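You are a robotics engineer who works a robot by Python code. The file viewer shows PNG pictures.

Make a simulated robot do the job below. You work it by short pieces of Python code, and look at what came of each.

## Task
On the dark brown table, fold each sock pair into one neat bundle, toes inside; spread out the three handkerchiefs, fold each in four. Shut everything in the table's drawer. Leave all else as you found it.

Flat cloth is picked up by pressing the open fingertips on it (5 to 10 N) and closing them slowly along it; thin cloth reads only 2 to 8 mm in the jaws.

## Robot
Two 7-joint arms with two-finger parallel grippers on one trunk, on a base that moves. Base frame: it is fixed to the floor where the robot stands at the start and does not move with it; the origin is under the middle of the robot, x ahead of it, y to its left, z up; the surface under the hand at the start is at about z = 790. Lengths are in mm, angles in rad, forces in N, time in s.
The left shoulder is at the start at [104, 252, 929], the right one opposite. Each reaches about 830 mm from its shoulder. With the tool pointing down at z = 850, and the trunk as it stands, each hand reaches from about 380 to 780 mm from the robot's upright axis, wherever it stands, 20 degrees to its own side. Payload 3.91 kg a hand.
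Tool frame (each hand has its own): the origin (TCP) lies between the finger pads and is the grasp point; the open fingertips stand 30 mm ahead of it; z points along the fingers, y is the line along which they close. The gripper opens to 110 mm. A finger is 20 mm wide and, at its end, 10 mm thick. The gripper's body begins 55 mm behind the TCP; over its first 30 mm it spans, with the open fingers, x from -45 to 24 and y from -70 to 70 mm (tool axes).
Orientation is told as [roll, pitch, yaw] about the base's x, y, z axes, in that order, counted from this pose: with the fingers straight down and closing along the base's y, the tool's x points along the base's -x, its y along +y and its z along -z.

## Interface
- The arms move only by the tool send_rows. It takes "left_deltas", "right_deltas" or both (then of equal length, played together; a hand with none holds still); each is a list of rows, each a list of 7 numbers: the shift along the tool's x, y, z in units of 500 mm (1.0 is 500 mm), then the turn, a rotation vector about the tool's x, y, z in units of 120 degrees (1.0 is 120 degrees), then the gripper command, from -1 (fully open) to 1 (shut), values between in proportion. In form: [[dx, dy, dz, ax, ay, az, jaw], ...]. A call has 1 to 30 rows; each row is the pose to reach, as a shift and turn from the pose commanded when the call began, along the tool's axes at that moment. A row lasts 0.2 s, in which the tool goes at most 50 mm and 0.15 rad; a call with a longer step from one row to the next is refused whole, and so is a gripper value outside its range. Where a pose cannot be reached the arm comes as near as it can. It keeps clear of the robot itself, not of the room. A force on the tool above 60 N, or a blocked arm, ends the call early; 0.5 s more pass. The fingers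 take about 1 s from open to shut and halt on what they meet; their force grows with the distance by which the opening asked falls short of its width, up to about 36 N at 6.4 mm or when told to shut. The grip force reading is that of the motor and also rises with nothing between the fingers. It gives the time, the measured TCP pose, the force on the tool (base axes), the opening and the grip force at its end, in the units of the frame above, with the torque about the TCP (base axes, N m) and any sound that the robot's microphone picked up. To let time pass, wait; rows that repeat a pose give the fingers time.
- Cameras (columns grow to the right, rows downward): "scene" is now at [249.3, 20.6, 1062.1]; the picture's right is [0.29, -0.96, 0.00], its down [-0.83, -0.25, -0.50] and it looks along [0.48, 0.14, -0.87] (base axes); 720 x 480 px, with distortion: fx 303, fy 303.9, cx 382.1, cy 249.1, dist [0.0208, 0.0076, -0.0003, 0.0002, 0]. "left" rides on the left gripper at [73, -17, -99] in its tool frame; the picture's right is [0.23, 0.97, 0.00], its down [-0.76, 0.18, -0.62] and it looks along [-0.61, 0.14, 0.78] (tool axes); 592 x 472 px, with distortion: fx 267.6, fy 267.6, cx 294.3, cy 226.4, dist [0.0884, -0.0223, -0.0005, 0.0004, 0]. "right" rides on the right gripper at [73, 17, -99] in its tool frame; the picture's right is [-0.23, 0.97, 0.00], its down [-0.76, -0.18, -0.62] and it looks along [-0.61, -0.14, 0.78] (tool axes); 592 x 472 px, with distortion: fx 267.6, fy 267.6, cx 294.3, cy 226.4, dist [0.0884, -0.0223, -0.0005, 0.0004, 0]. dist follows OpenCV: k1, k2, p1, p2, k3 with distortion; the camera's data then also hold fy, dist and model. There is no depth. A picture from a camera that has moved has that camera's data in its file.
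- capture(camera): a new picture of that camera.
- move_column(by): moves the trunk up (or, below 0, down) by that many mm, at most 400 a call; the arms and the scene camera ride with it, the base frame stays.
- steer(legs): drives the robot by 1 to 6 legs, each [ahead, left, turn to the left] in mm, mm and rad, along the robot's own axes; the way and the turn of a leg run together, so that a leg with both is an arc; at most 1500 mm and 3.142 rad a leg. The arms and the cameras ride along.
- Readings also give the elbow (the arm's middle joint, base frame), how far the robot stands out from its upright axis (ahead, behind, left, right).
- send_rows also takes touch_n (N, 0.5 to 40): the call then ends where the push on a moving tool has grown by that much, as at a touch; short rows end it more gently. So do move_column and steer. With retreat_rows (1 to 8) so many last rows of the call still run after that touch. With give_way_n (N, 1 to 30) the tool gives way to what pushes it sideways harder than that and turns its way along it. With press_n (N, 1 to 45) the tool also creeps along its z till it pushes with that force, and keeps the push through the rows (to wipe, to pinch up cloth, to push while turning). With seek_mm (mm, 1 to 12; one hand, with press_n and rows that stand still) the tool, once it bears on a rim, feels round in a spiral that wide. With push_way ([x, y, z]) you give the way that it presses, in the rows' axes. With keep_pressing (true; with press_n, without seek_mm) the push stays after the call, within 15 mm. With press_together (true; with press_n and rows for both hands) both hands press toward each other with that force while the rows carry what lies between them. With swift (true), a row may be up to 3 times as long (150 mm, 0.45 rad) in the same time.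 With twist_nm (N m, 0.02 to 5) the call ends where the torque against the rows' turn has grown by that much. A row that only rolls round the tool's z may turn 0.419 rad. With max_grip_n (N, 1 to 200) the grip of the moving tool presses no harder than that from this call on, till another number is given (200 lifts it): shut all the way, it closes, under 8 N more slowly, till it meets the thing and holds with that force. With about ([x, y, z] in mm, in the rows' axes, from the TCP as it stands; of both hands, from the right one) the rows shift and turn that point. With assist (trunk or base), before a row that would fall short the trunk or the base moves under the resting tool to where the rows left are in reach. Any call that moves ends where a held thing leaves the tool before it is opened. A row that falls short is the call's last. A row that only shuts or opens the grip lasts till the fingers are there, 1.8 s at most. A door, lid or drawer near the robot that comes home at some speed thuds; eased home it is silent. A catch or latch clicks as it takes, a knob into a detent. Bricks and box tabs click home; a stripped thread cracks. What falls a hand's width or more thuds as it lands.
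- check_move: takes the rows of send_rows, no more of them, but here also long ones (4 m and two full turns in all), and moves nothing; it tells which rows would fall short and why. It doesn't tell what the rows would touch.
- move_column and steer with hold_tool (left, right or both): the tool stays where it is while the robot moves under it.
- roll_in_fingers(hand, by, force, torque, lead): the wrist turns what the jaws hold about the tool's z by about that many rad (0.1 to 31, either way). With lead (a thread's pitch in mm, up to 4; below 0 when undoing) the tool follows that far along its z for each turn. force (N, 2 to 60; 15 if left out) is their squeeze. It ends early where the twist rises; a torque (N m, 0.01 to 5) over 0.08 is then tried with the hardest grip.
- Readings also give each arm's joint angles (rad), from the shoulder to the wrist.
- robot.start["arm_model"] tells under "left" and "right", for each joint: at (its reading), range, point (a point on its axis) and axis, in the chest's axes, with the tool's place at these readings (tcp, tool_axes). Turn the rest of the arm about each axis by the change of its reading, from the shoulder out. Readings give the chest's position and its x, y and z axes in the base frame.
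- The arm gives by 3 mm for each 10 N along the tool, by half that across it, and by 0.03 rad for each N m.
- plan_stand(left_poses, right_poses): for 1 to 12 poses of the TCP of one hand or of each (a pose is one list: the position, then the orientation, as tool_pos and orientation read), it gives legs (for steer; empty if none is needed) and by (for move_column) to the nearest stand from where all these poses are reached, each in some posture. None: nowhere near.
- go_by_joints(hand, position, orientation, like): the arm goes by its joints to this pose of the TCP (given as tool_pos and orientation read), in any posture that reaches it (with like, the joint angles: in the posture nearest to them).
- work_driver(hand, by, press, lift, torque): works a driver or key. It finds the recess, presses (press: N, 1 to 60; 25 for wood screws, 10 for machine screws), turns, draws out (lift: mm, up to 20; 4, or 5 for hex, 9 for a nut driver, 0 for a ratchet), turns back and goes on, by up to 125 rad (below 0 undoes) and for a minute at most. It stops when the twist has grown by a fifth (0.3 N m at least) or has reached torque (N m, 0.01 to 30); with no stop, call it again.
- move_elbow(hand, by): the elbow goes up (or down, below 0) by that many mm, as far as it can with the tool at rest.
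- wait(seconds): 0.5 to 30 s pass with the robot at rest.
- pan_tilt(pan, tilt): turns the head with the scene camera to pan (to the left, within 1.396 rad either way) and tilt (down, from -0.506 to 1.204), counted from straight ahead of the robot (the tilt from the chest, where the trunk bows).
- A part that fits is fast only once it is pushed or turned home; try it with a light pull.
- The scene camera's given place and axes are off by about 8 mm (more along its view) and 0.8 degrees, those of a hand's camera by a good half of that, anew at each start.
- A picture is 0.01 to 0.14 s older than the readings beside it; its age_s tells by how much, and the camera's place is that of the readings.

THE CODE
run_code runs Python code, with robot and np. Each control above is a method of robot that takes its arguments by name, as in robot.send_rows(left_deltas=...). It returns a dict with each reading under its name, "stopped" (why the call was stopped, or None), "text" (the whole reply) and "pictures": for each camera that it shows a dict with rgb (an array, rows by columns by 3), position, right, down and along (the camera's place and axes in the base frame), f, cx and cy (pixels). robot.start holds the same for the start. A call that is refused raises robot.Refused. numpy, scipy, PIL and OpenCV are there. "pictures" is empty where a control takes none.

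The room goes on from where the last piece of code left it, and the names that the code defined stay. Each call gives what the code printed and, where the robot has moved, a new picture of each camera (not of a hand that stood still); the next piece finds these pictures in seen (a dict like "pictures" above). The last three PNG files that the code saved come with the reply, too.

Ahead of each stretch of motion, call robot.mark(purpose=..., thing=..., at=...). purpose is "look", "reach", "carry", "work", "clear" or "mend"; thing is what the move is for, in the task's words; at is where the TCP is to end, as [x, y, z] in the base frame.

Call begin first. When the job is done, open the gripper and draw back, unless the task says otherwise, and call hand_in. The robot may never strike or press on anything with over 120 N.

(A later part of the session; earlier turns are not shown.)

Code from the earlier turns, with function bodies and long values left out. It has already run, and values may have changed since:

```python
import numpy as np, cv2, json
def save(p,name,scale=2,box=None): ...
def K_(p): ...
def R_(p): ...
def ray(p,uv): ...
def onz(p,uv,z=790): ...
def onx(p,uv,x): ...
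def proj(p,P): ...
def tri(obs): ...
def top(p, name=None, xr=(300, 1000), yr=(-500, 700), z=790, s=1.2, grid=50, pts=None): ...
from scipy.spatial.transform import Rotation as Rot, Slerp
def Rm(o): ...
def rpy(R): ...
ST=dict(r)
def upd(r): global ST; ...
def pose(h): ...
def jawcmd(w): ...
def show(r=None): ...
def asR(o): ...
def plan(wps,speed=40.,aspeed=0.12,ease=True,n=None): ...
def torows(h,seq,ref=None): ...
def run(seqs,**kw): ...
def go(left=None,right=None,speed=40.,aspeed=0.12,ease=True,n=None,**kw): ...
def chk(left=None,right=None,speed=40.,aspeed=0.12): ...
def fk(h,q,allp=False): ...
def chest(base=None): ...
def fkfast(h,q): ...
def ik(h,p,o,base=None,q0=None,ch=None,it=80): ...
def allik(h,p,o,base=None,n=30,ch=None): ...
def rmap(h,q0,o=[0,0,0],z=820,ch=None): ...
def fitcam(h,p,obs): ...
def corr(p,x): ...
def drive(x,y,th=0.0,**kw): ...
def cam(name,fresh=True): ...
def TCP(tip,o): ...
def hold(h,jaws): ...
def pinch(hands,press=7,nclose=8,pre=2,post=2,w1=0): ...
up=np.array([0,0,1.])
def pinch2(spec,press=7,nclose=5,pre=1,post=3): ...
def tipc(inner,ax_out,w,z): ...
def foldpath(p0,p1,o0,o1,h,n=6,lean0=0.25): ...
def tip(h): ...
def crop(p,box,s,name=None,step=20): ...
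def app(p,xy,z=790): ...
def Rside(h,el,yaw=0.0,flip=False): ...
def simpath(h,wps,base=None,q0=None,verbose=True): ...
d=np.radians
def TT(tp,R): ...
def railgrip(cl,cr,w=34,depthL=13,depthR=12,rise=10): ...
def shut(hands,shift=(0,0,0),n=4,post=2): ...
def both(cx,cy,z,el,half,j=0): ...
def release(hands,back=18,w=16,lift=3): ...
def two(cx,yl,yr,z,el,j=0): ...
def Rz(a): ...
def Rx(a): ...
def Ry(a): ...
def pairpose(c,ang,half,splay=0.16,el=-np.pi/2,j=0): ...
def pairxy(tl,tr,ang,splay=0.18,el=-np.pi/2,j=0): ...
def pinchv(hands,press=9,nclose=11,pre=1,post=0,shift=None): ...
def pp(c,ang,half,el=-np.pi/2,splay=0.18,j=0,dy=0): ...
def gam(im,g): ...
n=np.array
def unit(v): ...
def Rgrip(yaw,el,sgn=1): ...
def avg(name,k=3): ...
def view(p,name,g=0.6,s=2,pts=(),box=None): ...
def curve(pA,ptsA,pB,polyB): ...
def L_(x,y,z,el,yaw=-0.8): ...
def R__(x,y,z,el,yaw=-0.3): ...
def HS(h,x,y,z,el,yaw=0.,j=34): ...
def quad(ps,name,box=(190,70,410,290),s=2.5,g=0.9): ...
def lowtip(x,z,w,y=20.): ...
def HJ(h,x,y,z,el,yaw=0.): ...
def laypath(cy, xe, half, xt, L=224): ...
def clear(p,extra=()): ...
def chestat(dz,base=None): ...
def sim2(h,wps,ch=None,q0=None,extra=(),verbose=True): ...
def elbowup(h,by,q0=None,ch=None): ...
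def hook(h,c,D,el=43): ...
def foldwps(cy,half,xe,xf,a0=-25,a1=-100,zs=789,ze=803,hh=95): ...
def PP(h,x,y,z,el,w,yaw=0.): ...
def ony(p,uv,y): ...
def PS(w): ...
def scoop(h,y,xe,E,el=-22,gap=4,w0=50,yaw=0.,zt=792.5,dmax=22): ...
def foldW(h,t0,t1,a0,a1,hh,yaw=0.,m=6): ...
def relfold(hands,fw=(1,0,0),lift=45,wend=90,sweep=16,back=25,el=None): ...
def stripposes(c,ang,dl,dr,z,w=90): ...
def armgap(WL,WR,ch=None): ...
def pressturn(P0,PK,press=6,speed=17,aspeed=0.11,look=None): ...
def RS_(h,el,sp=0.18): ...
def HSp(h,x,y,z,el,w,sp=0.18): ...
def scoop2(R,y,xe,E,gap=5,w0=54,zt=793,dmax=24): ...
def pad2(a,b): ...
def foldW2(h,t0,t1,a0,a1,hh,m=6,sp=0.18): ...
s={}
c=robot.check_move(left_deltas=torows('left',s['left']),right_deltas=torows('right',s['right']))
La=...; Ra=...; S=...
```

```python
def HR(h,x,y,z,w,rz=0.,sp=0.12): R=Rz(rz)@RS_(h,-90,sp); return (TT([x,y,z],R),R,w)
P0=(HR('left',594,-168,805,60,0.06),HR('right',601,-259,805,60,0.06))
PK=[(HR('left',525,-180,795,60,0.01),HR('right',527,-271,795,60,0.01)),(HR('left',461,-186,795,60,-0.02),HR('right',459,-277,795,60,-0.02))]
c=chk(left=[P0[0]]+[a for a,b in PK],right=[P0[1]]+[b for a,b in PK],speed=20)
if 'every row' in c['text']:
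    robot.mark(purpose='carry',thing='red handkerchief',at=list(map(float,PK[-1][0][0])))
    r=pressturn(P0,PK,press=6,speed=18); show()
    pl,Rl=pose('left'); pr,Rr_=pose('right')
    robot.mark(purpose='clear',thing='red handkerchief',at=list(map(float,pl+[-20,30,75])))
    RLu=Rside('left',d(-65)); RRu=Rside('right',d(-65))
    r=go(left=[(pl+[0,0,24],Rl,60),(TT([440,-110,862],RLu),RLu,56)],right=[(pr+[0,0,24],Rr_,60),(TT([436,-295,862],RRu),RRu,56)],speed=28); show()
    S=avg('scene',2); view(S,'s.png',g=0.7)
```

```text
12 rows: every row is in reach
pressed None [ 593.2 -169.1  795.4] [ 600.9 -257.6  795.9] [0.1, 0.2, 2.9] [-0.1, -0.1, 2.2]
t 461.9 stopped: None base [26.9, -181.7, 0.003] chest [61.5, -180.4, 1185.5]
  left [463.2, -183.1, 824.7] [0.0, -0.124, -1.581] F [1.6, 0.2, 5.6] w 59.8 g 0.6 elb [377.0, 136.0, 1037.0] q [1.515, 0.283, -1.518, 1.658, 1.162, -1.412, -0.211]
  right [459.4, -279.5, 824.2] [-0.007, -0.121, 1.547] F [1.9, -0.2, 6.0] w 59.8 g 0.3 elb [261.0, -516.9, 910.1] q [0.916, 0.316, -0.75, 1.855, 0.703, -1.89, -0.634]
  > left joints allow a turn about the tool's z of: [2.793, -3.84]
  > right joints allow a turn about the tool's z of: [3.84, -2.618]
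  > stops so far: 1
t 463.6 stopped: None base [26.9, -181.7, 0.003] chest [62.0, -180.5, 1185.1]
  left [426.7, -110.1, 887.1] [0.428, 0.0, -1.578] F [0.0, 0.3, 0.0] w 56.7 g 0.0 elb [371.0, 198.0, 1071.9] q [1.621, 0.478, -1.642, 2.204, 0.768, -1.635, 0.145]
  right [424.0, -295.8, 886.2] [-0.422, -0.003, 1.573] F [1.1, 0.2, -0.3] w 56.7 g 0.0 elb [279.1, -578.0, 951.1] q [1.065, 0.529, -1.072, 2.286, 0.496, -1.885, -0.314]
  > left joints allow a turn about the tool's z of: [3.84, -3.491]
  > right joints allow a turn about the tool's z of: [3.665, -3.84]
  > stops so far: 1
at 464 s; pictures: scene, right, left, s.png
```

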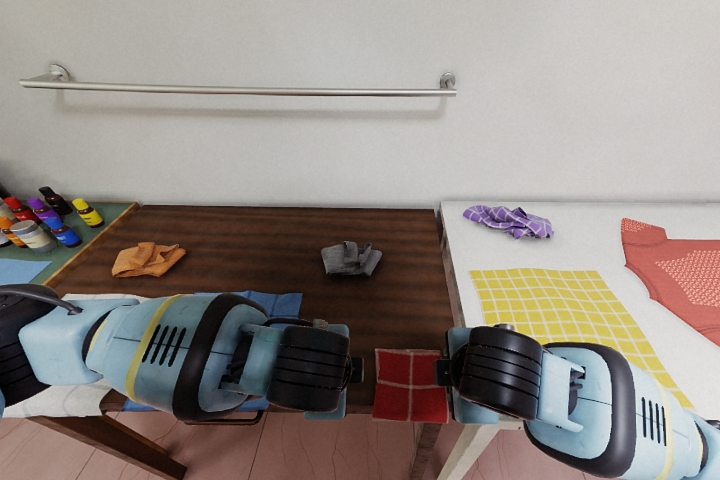

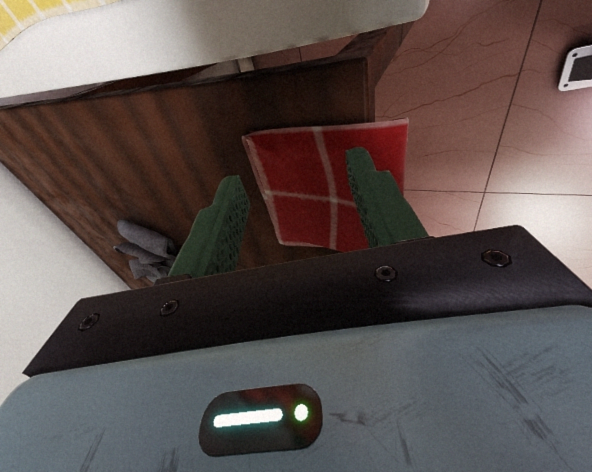

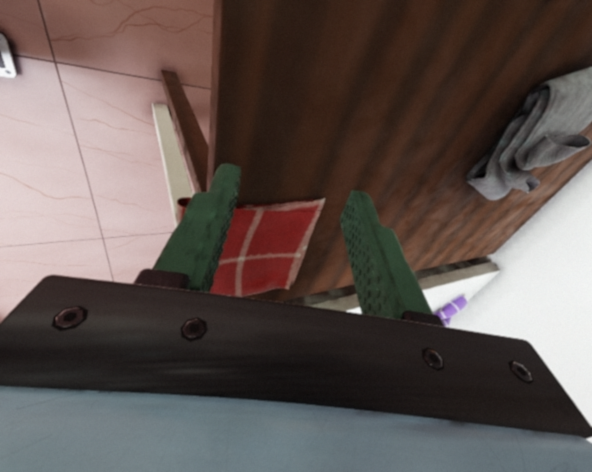

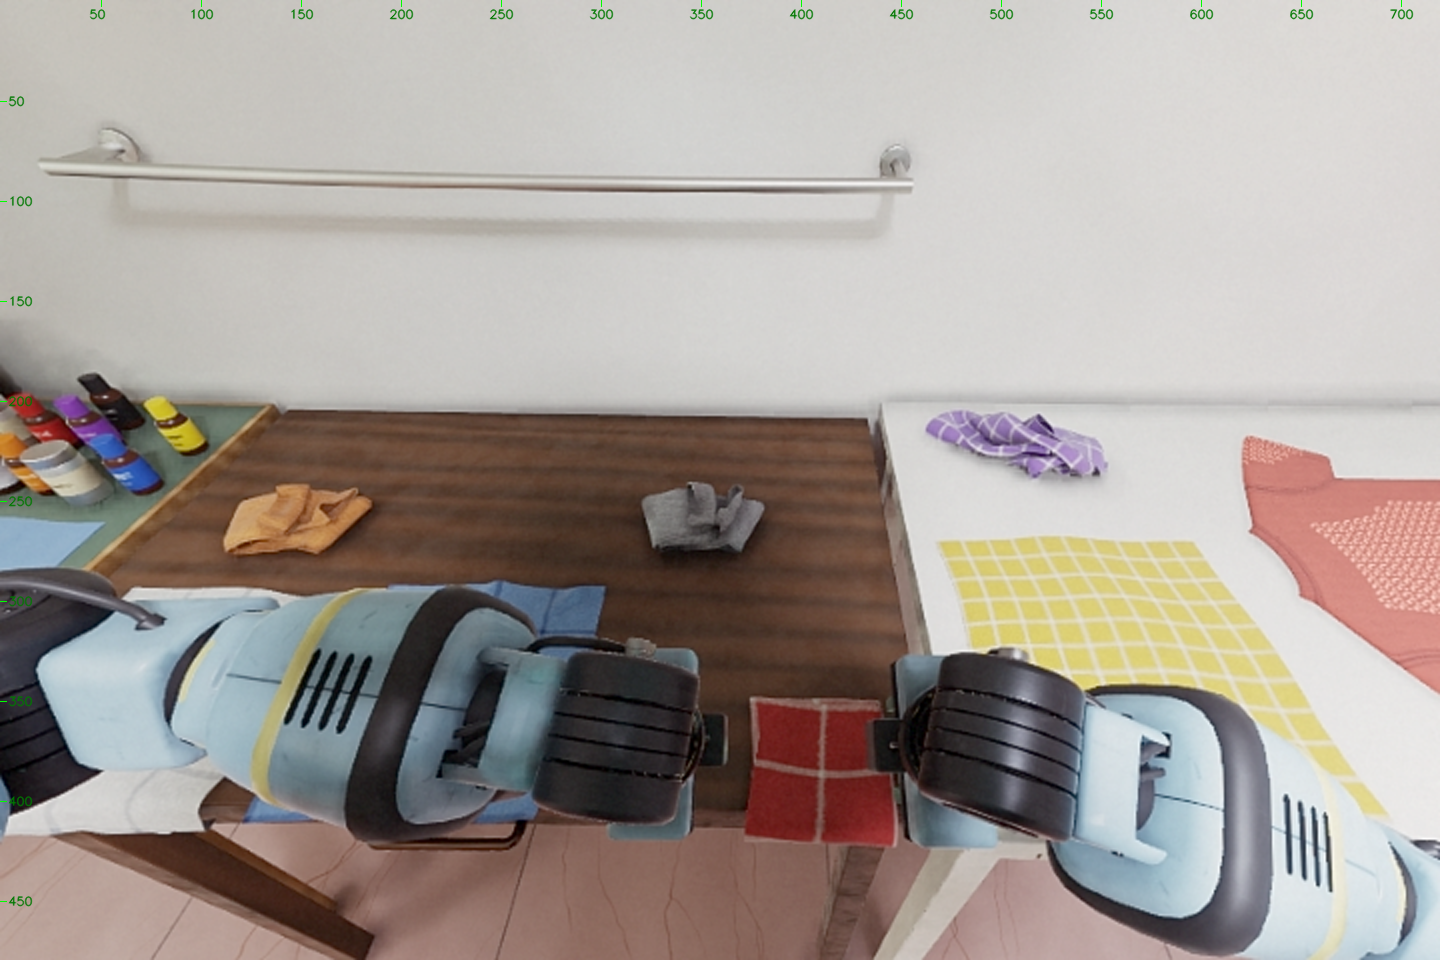

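```python
robot.mark(purpose='reach',thing='blue handkerchief',at=[358.,247.,800.])
r=drive(40,134); print(ST['robot x, y, heading'],r['stopped'])
WL=[PP('left',392,240,840,-42,52),PP('left',386,247,792,-22,44)]; WR=[PP('right',388,24,840,-42,52),PP('right',382,28,792,-22,44)]
sim2('left',WL); sim2('right',WR); c=chk(left=WL,right=WR,speed=28)
if 'every row' in c['text']:
    r=go(left=WL,right=WR,speed=28); show()
    S=avg('scene',2); top(S,'t.png',(340,700),(-50,330),793,2.7)
    La=avg('left',2); Ra=avg('right',2); view(La,'l.png',g=0.6,s=4,box=(200,80,400,280)); view(Ra,'r.png',g=0.6,s=4,box=(200,80,400,280))
```

```text
[45.0, 137.1, -0.005] None
   left [370. 240. 860.] err 0.0 dq 0.13 q [ 1.49  0.47 -2.02  2.45  0.05 -1.92  0.42] elb [ 366.  514. 1025.] wr [229. 240. 987.] clr elb 239 fore 240
   left [358. 247. 803.] err 0.1 dq 0.15 q [ 1.25  0.45 -2.19  2.2  -0.57 -1.97  0.41] elb [319. 510. 960.] wr [182. 247. 875.] clr elb 194 fore 198
   right [366.  24. 860.] err 0.0 dq 0.15 q [ 0.91  0.6  -1.49  2.47 -0.29 -1.83 -0.15] elb [ 238. -278.  924.] wr [225.  24. 987.] clr elb 173 fore 220
   right [354.  28. 803.] err 0.0 dq 0.13 q [ 0.81  0.59 -1.73  2.2  -0.86 -1.68  0.06] elb [ 207. -277.  908.] wr [178.  28. 875.] clr elb 184 fore 238
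8 rows: every row is in reach
t 468.9 stopped: None base [45.0, 136.7, -0.005] chest [76.7, 136.0, 1184.7]
  left [357.9, 246.0, 803.8] [1.185, 0.0, -1.567] F [0.1, 0.5, 0.3] w 43.9 g 0.1 elb [324.0, 505.0, 962.0] q [1.264, 0.435, -2.204, 2.201, -0.555, -1.984, 0.424]
  right [354.1, 27.1, 802.7] [-1.187, 0.0, 1.569] F [1.4, 1.7, 0.5] w 43.7 g 0.0 elb [208.0, -278.0, 908.2] q [0.812, 0.592, -1.731, 2.196, -0.857, -1.686, 0.065]
  > left joints allow a turn about the tool's z of: [3.491, -3.316]
  > right joints allow a turn about the tool's z of: [3.316, -3.491]
  > stops so far: 1
at 469 s; pictures: scene, right, left, t.png, l.png, r.png
```

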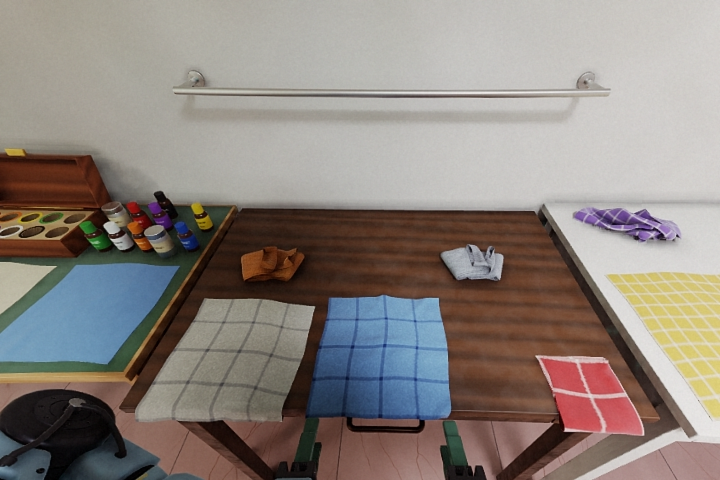

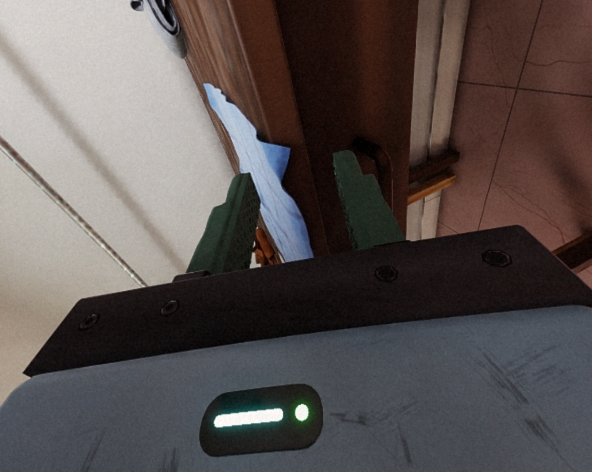

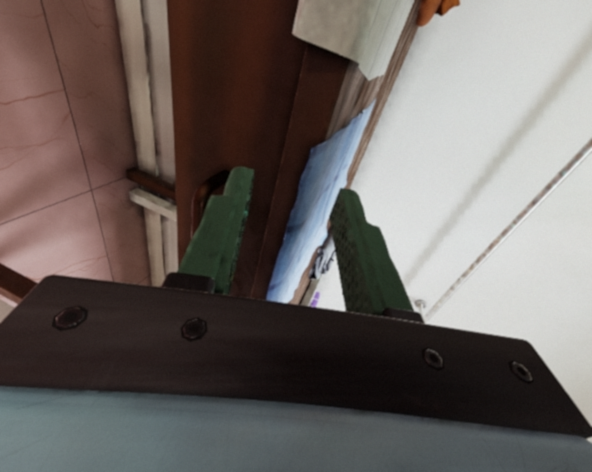

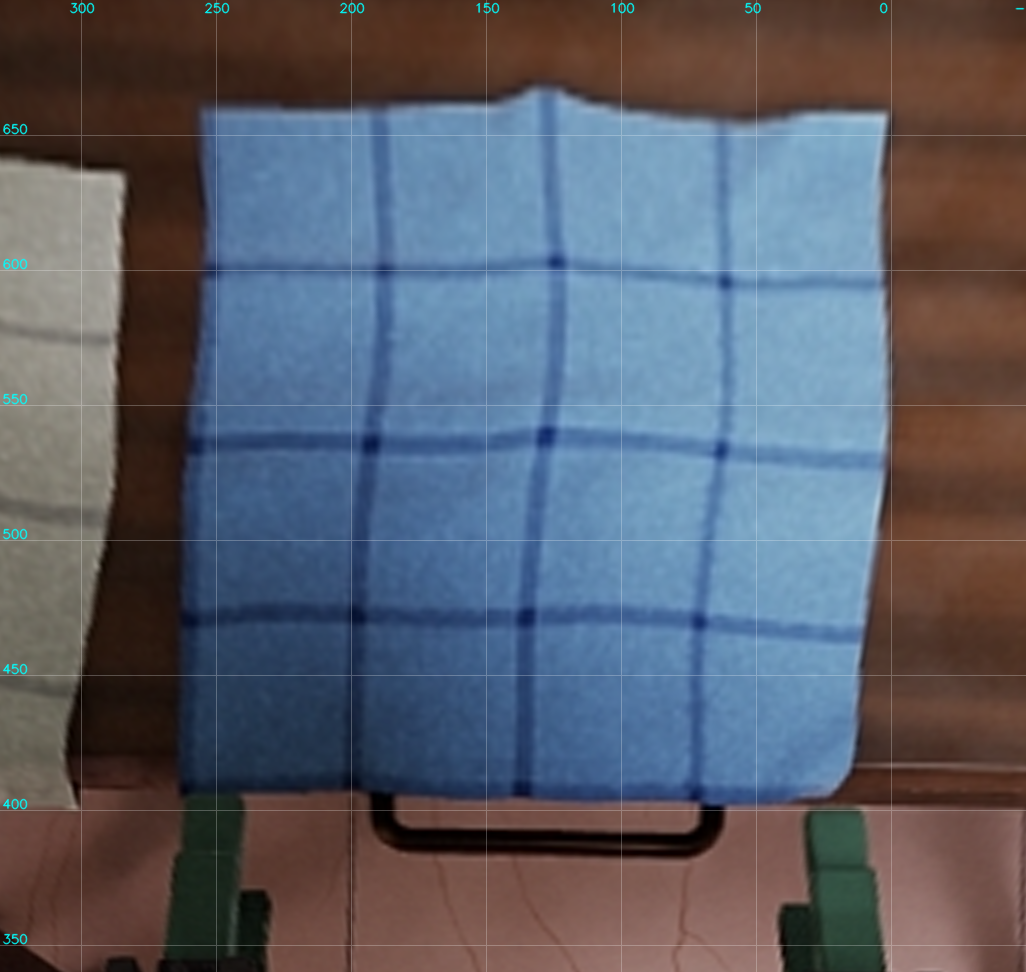

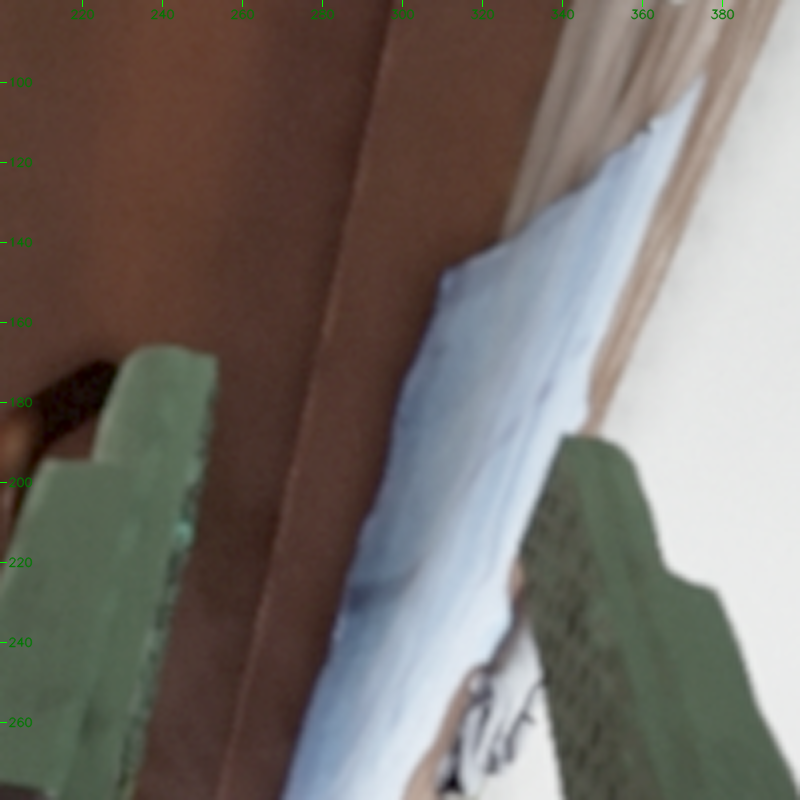

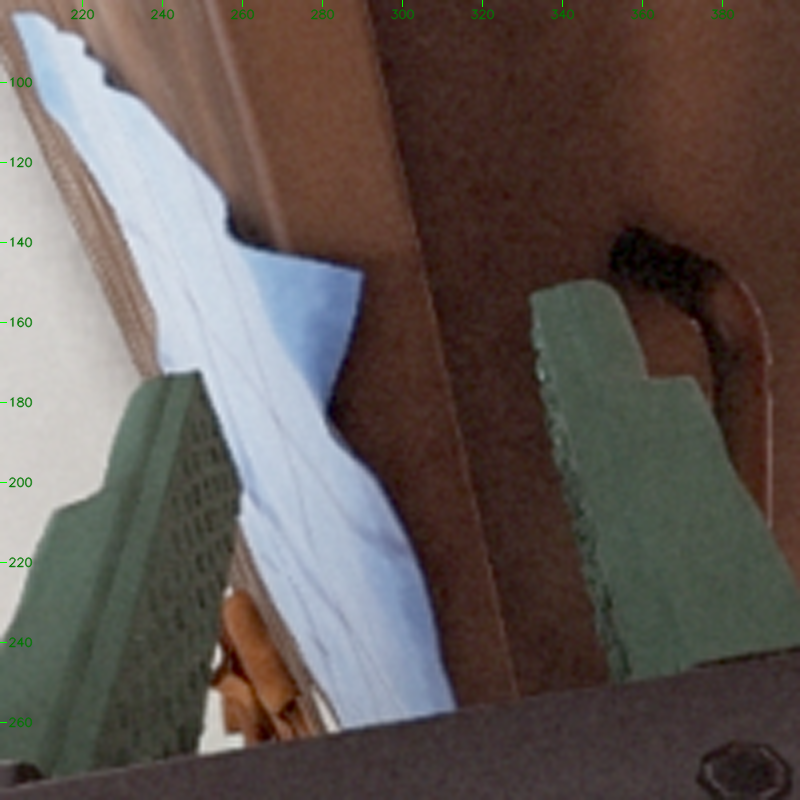

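```python
def facex(p,topuv,botuv,y,th=None):
    # planes through the camera and each edge line; evaluate at given y
    o=n(p['position'],float); out=[]
    for uvs in (topuv,botuv):
        dd=ray(p,uvs); nrm=np.cross(dd[0],dd[-1]); out.append(nrm/np.linalg.norm(nrm))
    def xat(nrm,z): return o[0]-(nrm[1]*(y-o[1])+nrm[2]*(z-o[2]))/nrm[0]
    return [round(xat(out[0],z),1) for z in (789.5,791.5)],[round(xat(out[1],z),1) for z in (759.5,761.5,763.5)],[np.round(np.cross(out[0],out[1])/np.linalg.norm(np.cross(out[0],out[1])),3)]
print('L',facex(La,[(340.5,82),(325.5,137)],[(296,82),(254.5,278)],247)); print('R',facex(Ra,[(251,82),(270.5,138)],[(292.5,82),(329.5,252)],42))
for y in (260,263,266): print('Lcorner',ony(La,(310,147.5),y).round(1),'edge cross',ony(La,(324.5,139.5),y).round(1))
print('Lc1',*tri([(La,(285.5,230)),(S,(343,417))])); print('Rc3',*tri([(Ra,(302,217)),(S,(417.5,419))]))
print('Rtip',[ony(Ra,(290,147.5),y).round(1) for y in (14,17,20)])
print('S near',[onz(S,uv,793).round(1) for uv in [(306.5,416.5),(343,417),(417.5,419),(443,418)]],'far',[onz(S,uv,793).round(1) for uv in [(329.5,297.5),(439,298.5)]])
```

```text
L ([np.float64(442.5), np.float64(432.7)], [np.float64(448.0), np.float64(442.2), np.float64(436.5)], [array([ 0.24,  0.97, -0.08])])
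R ([np.float64(412.0), np.float64(402.0)], [np.float64(442.0), np.float64(436.3), np.float64(430.6)], [array([ 0.29,  0.95, -0.1 ])])
Lcorner [421.8 260.  785.8] edge cross [443.7 260.  788.6]
Lcorner [414.1 263.  787.7] edge cross [434.9 263.  790.4]
Lcorner [406.4 266.  789.5] edge cross [426.  266.  792.1]
Lc1 [409.63 201.09 786.5 ] [array([-1.9,  2.2]), array([-0.8, -1. ])]
Rc3 [404.98  71.55 786.55] [array([0.5, 0.7]), array([ 0.3, -0.3])]
Rtip [array([390.7,  14. , 786.7]), array([398. ,  17. , 784.6]), array([405.4,  20. , 782.5])]
S near [array([407.2, 260.8, 793. ]), array([406. , 198.8, 793. ]), array([402.4,  72.7, 793. ]), array([404. ,  29.5, 793. ])] far [array([659. , 253.4, 793. ]), array([655.2,   0.1, 793. ])]
at 469 s; pictures: none, as the robot has not moved
```

```python
def scoop3(R,y,xt,Ex,Ez,w0=44):
    """short, level hem: lower fingertip to x=xt, up under it, shut"""
    a=np.arcsin(-R[2,2]/np.hypot(R[0,2],R[2,2])); nn=R[:,1] if R[2,1]<0 else -R[:,1]
    zc=Ez-(xt-Ex)*np.tan(a); zl=min(zc-7,774)
    P=[(xt-12,zl,w0-4),(xt-1,zl+1,(806-zl)/np.cos(a)),(xt,zc-1,(806-zc)/np.cos(a)),(xt,(zc+790)/2+1,19),(xt-0.5,790,14),(xt-0.5,793,7),(xt-0.5,795.5,0),(xt-0.5,795.5,0),(xt-0.5,795.5,0)]
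    return [(TT(n([x,y,z])-nn*w/2,R),R,w) for x,z,w in P]
sL=scoop3(Rside('left',d(-22)),247,415.6,405,788); sR=scoop3(Rside('right',d(-22)),42,410.3,400,788)
FL=foldW('left',(415,247,800),(646,240,803),-24,-98,88); FR=foldW('right',(410,42,800),(642,33,803),-24,-98,88)
c=chk(left=[sL[1],sL[-1]]+FL,right=[sR[1],sR[-1]]+FR,speed=22)
if 'every row' in c['text']:
    robot.mark(purpose='reach',thing='blue handkerchief',at=list(map(float,sL[-1][0])))
    r=run({'left':sL[:5],'right':sR[:5]},touch_n=5); print(r['stopped'],tip('left'),tip('right'),ST['left_force'],ST['right_force'])
    La=cam('left'); Ra=cam('right')
    if not r['stopped']:
        r=run({'left':sL[5:],'right':sR[5:]}); show()
    Lb=avg('left',2); Rb=avg('right',2); quad([La,Ra,Lb,Rb],'q.png',box=(220,110,380,250),s=4,g=0.6)
    S=avg('scene',2); top(S,'t.png',(340,700),(-50,330),793,2.7)
```

```text
21 rows: every row is in reach
None [418.17 246.36 796.36] [412.82  42.01 796.37] [0.2, 0.0, 0.1] [1.6, 1.8, 0.3]
t 472.3 stopped: None base [45.0, 136.7, -0.005] chest [76.7, 135.9, 1185.0]
  left [387.3, 247.1, 806.4] [1.192, 0.002, -1.572] F [-0.1, -0.2, 0.6] w 1.7 g 36.1 elb [291.8, 536.1, 950.0] q [1.141, 0.545, -1.984, 2.176, -0.639, -1.805, 0.267]
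  right [381.7, 42.2, 806.9] [-1.187, -0.003, 1.573] F [1.9, 1.4, 0.1] w 1.7 g 36.0 elb [223.0, -265.1, 908.1] q [0.853, 0.55, -1.682, 2.157, -0.785, -1.653, 0.044]
  > left joints allow a turn about the tool's z of: [3.665, -3.491]
  > right joints allow a turn about the tool's z of: [3.316, -3.665]
  > stops so far: 1
at 472 s; pictures: scene, right, left, q.png, t.png
```

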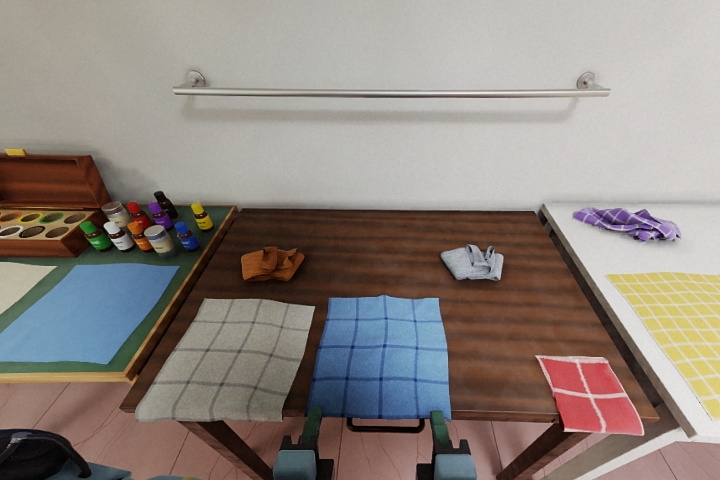

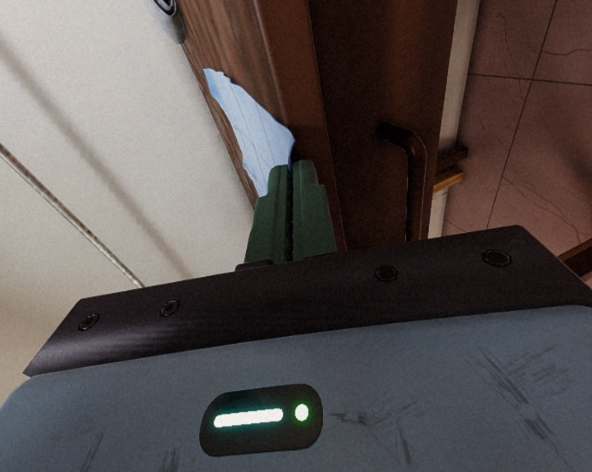

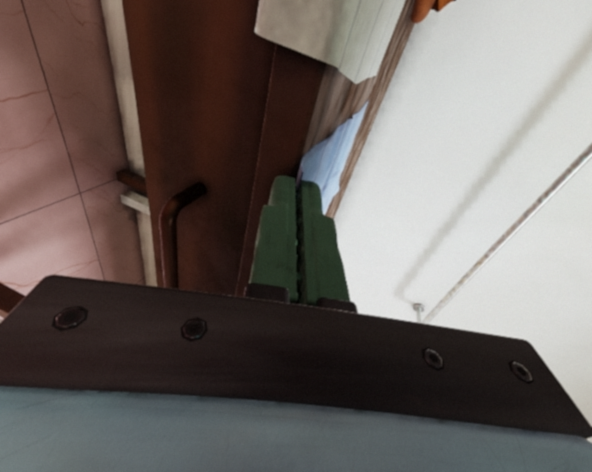

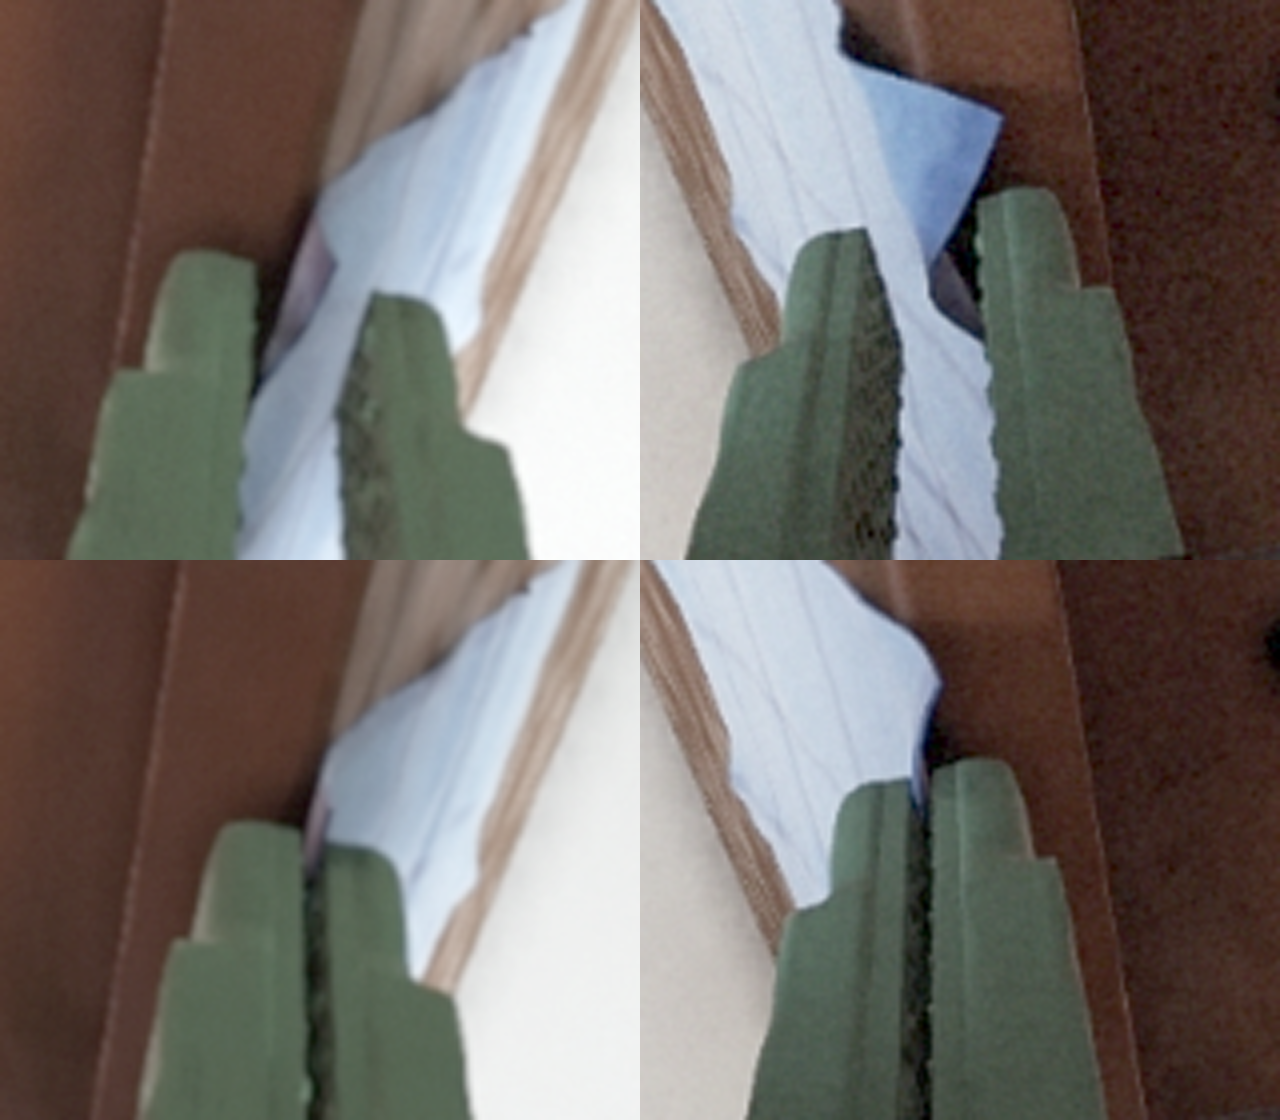

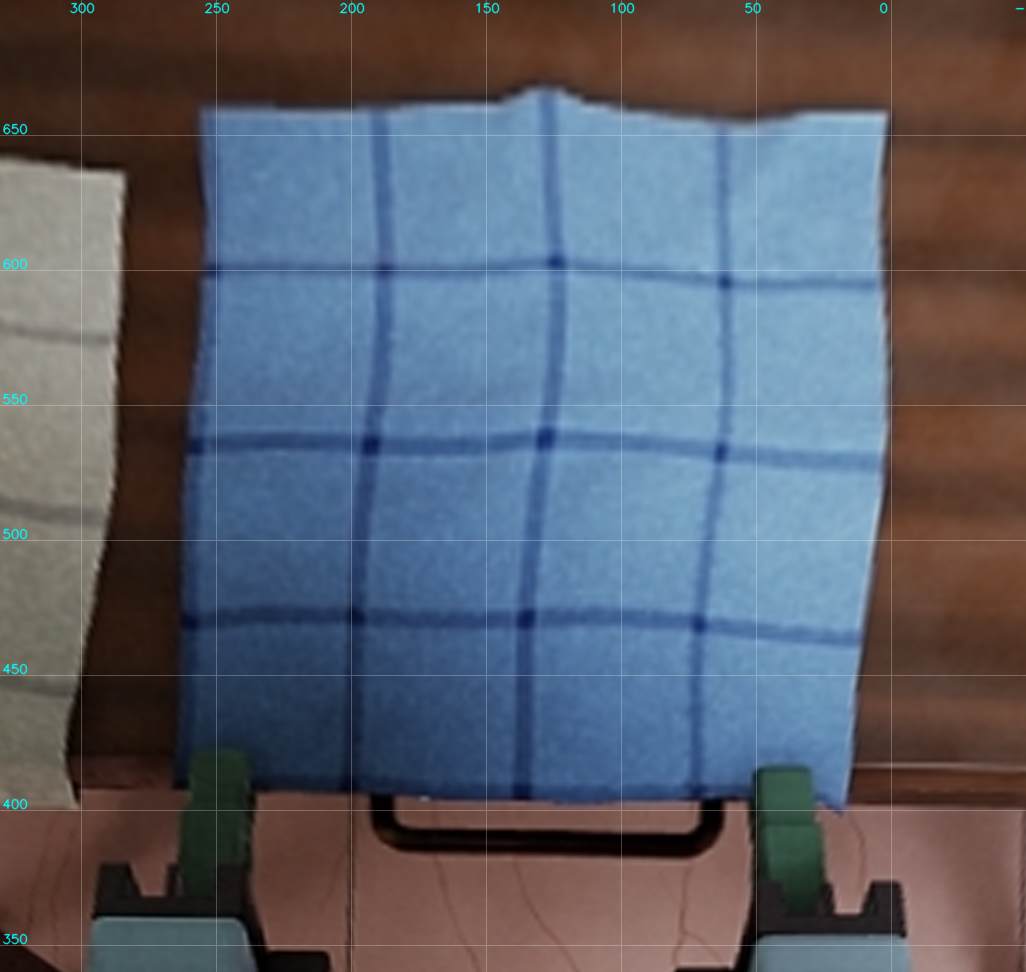

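```python
def relseq(h,t0,R,R2,dy=0,wend=90,back=45,lift=55,sweep=16,dz=0):
    sl=Slerp([0,1],Rot.from_matrix([R,R2]))
    P=[(4,0,0,8,0.15),(8,0,0,16,0.4),(sweep-3,0,0,21,0.7),(sweep+3,0,0,24,1),(sweep+6,0,6,26,1),(sweep+2,0.2,24,40,1),(sweep-back*.6,0.7,lift*.8,(40+wend)/2,1),(sweep-back,1,lift,wend,1)]
    return [(TT(n(t0,float)+[a,b*dy,c+dz],sl(t).as_matrix()),sl(t).as_matrix(),w) for a,b,c,w,t in P]
tl,tr=tip('left'),tip('right'); eL=(647,238,803); eR=(643,31,803)
FL=[HJ('left',*(tl+[-1,0,14]),-24)]+foldW('left',tl+[0,0,8],eL,-24,-98,88); FR=[HJ('right',*(tr+[-1,0,14]),-24)]+foldW('right',tr+[0,0,8],eR,-24,-98,88)
rl=relseq('left',eL,FL[-1][1],Rside('left',d(-90)),sweep=12); rr=relseq('right',eR,FR[-1][1],Rside('right',d(-90)),sweep=12)
c=chk(left=FL+rl,right=FR+rr,speed=22)
if 'every row' in c['text']:
    robot.mark(purpose='work',thing='blue handkerchief',at=list(map(float,FL[-1][0])))
    r=go(left=FL,right=FR,speed=22,aspeed=0.11); show()
    S=avg('scene',2); top(S,'t.png',(440,720),(-50,330),796,2.7)
    La=avg('left',2); Ra=avg('right',2); quad([La,Ra],'q.png',box=(150,40,450,280),s=2.3,g=0.7)
```

```text
26 rows: every row is in reach
t 476.8 stopped: None base [45.0, 136.7, -0.005] chest [76.3, 135.9, 1186.2]
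  left [650.9, 238.3, 832.6] [-0.139, -0.007, -1.571] F [0.4, -0.1, 0.3] w 1.7 g 35.9 elb [411.1, 389.0, 1065.1] q [1.588, 0.093, -1.253, 0.723, 1.203, -1.58, -0.977]
  right [647.3, 30.1, 832.6] [0.141, -0.005, 1.567] F [-0.2, -0.4, -0.4] w 1.7 g 35.9 elb [397.9, -107.0, 1040.1] q [1.48, 0.04, -0.929, 0.737, 0.881, -1.695, -1.035]
  > left joints allow a turn about the tool's z of: [1.92, -4.014]
  > right joints allow a turn about the tool's z of: [4.363, -1.92]
  > stops so far: 1
at 477 s; pictures: scene, right, left, t.png, q.png
```

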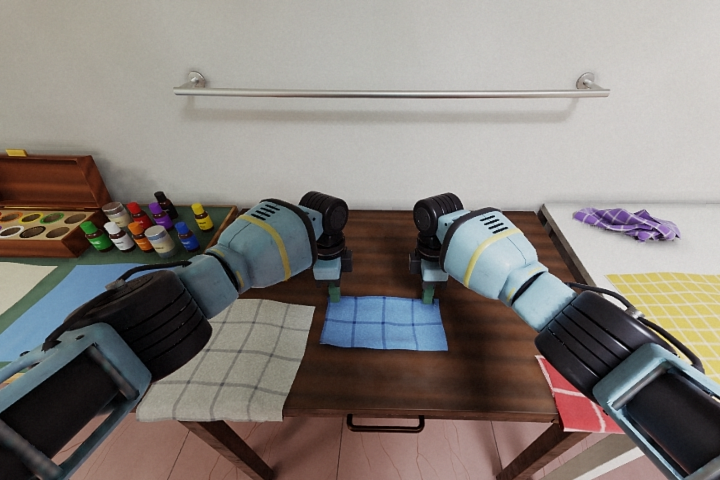

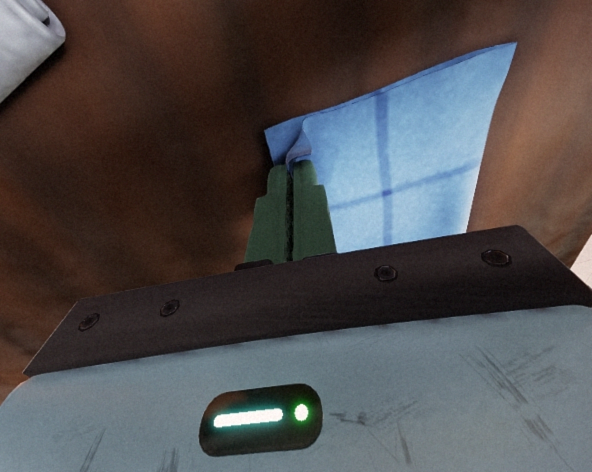

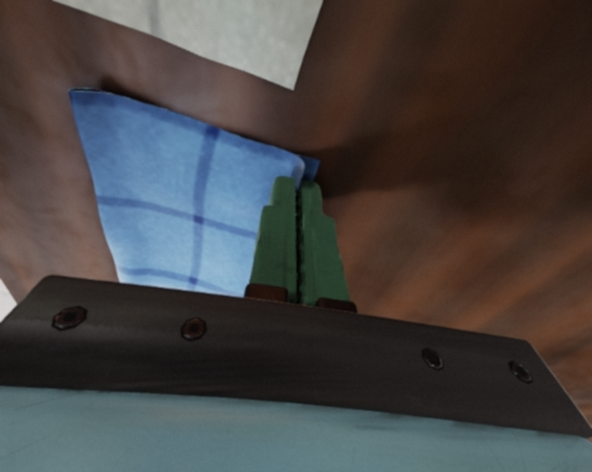

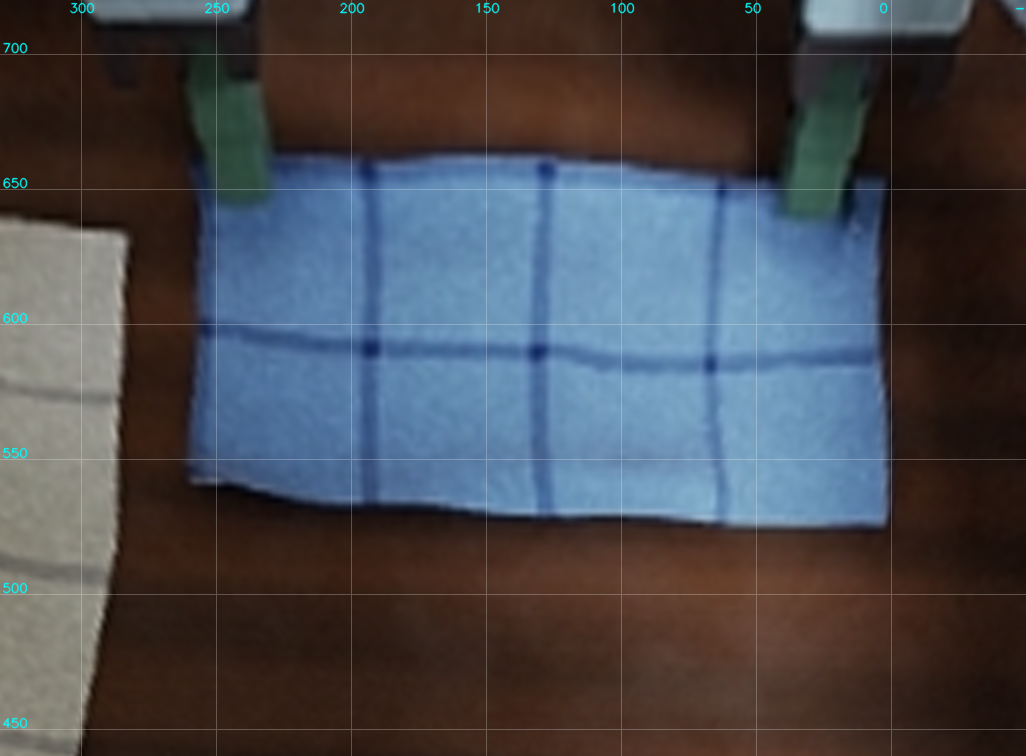

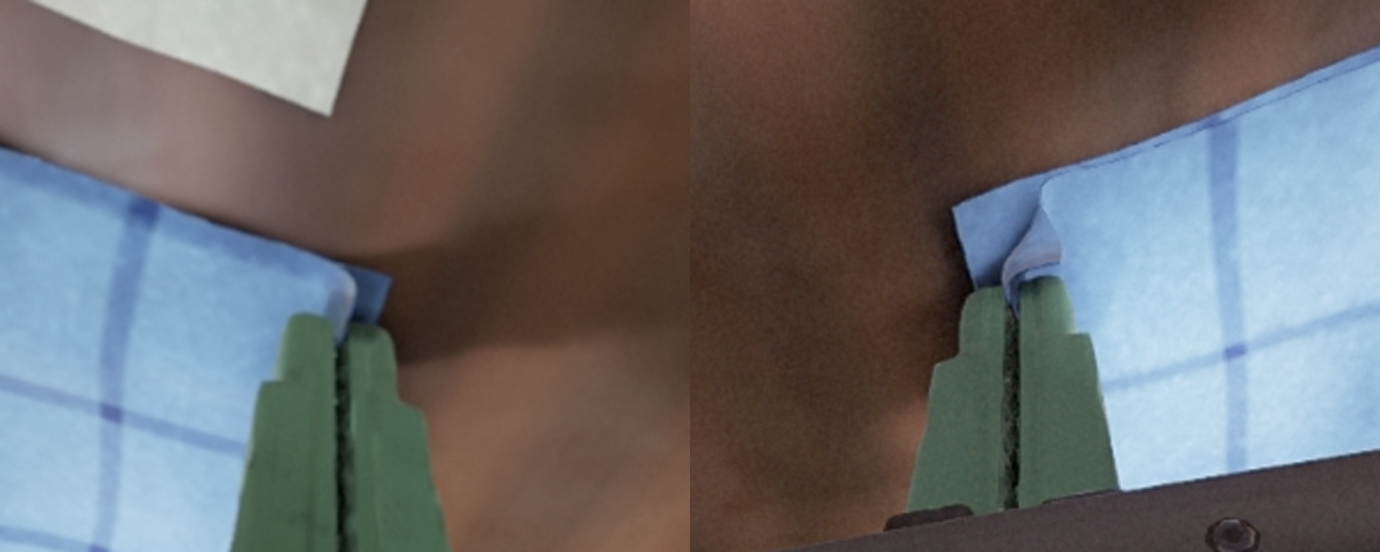

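```python
rl=relseq('left',tip('left'),pose('left')[1],Rside('left',d(-90)),sweep=12,back=55,dy=-12); rr=relseq('right',tip('right'),pose('right')[1],Rside('right',d(-90)),sweep=13,back=58)
rr=[(p+n([0,dy,dz]),R,w) for (p,R,w),dy,dz in zip(rr,(-2,-9,-18,-25,-27,-22,-10,-4),(0,-1,-2,-2,0,0,0,0))]
c=robot.check_move(left_deltas=torows('left',rl),right_deltas=torows('right',rr)); print(c['text'])
if 'every row' in c['text']:
    robot.mark(purpose='clear',thing='blue handkerchief',at=list(map(float,rl[-1][0])))
    r=run({'left':rl,'right':rr}); show()
    S=avg('scene',2); top(S,'t.png',(440,720),(-50,330),796,2.7)
    La=avg('left',2); Ra=avg('right',2); quad([La,Ra],'q.png',box=(120,40,480,280),s=1.9,g=0.7)
```

```text
every row is in reach
t 479.0 stopped: None base [45.0, 136.7, -0.005] chest [77.2, 135.9, 1184.9]
  left [604.2, 226.7, 887.9] [-0.004, 0.003, -1.569] F [0.2, 0.0, -0.2] w 89.9 g 0.2 elb [403.1, 459.9, 1065.0] q [1.585, 0.307, -1.265, 1.323, 1.175, -1.655, -0.62]
  right [598.4, 26.3, 888.0] [0.0, 0.004, 1.572] F [-0.1, -0.2, -0.4] w 89.9 g 0.1 elb [379.1, -179.9, 1014.1] q [1.391, 0.262, -0.949, 1.372, 0.913, -1.841, -0.738]
  > left joints allow a turn about the tool's z of: [2.443, -3.84]
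  > right joints allow a turn about the tool's z of: [3.84, -2.269]
  > stops so far: 1
at 479 s; pictures: scene, right, left, t.png, q.png
```

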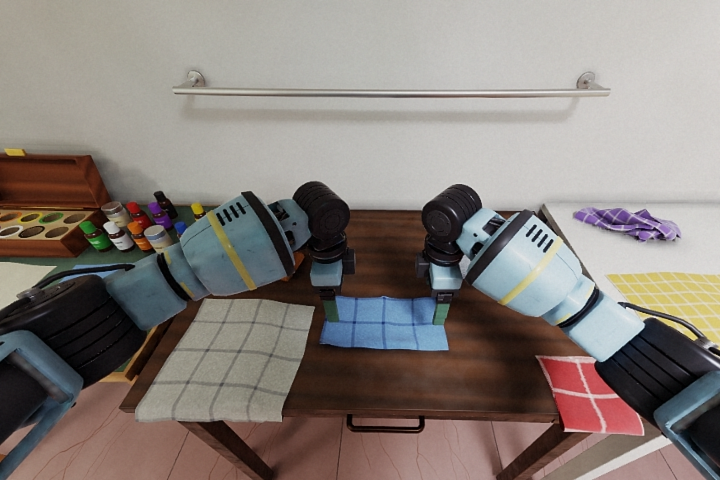

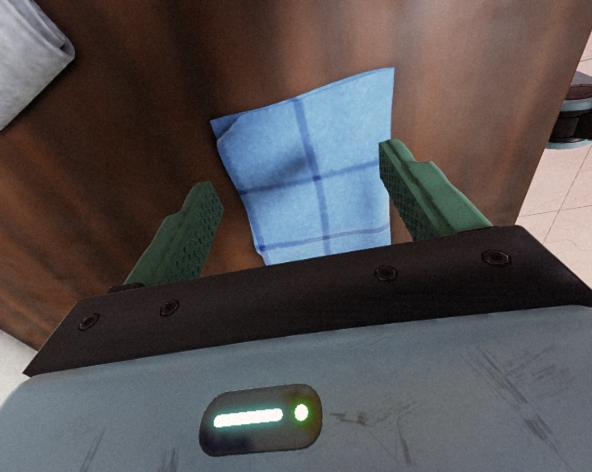

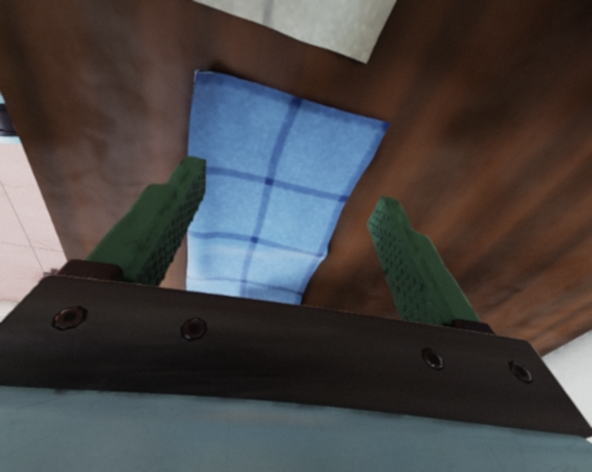

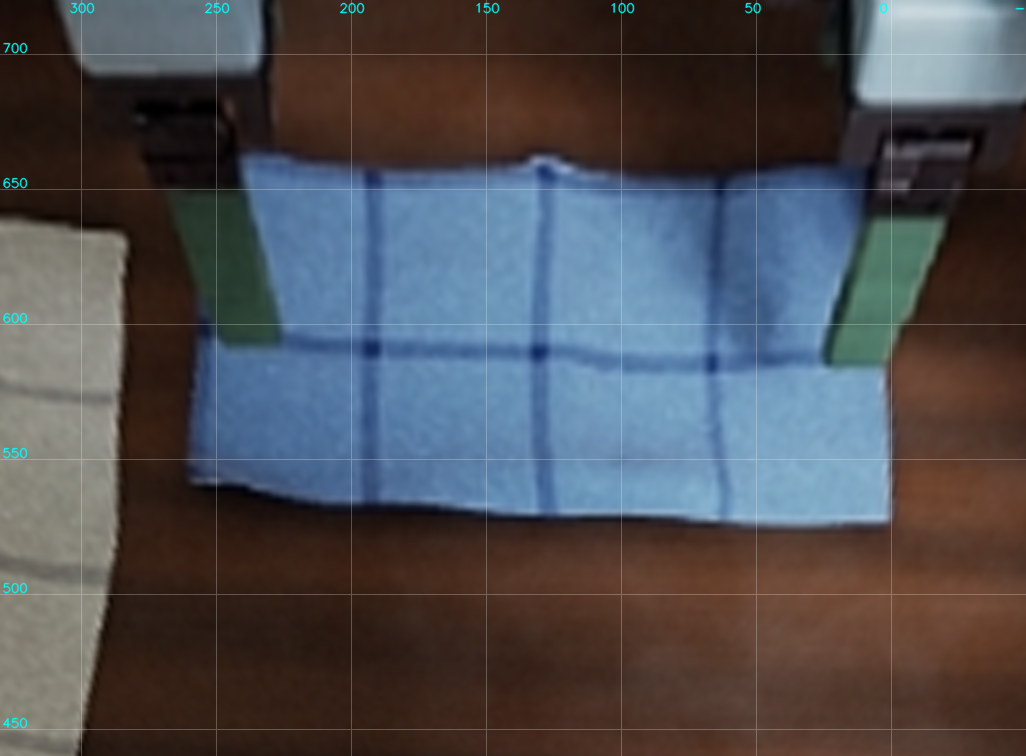

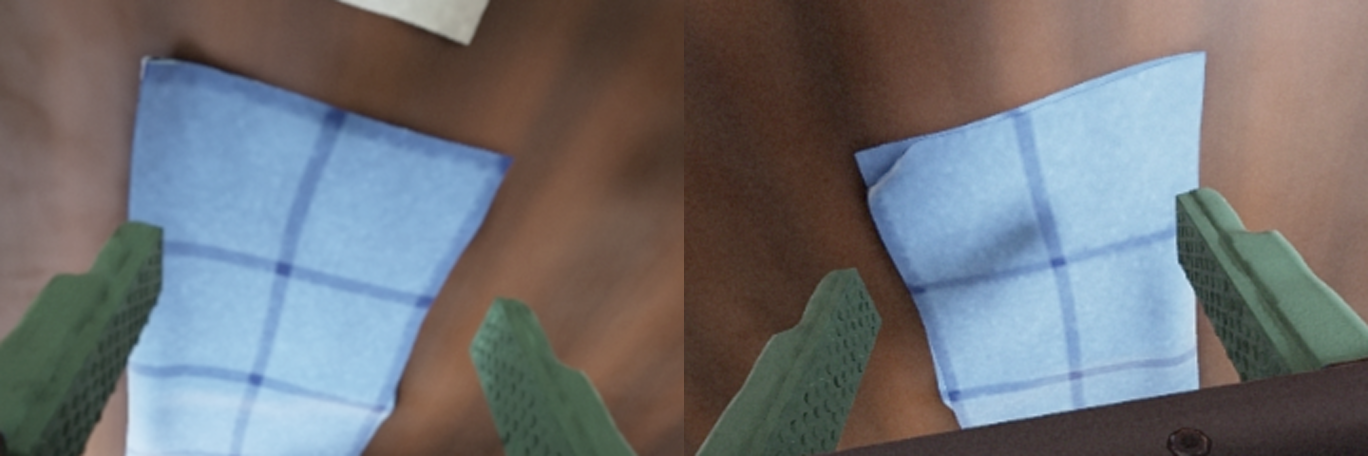

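```python
import inspect
show()
p=avg('scene'); view(p,'s.png',0.7,2); top(p,'t.png',(340,900),(-350,620),794,1.3)
```

```text
t 479.0 stopped: None base [45.0, 136.7, -0.005] chest [77.2, 135.9, 1184.9]
  left [604.2, 226.7, 887.9] [-0.004, 0.003, -1.569] F [0.2, 0.0, -0.2] w 89.9 g 0.2 elb [403.1, 459.9, 1065.0] q [1.585, 0.307, -1.265, 1.323, 1.175, -1.655, -0.62]
  right [598.4, 26.3, 888.0] [0.0, 0.004, 1.572] F [-0.1, -0.2, -0.4] w 89.9 g 0.1 elb [379.1, -179.9, 1014.1] q [1.391, 0.262, -0.949, 1.372, 0.913, -1.841, -0.738]
  > left joints allow a turn about the tool's z of: [2.443, -3.84]
  > right joints allow a turn about the tool's z of: [3.84, -2.269]
  > stops so far: 1
at 479 s; pictures: s.png, t.png
```

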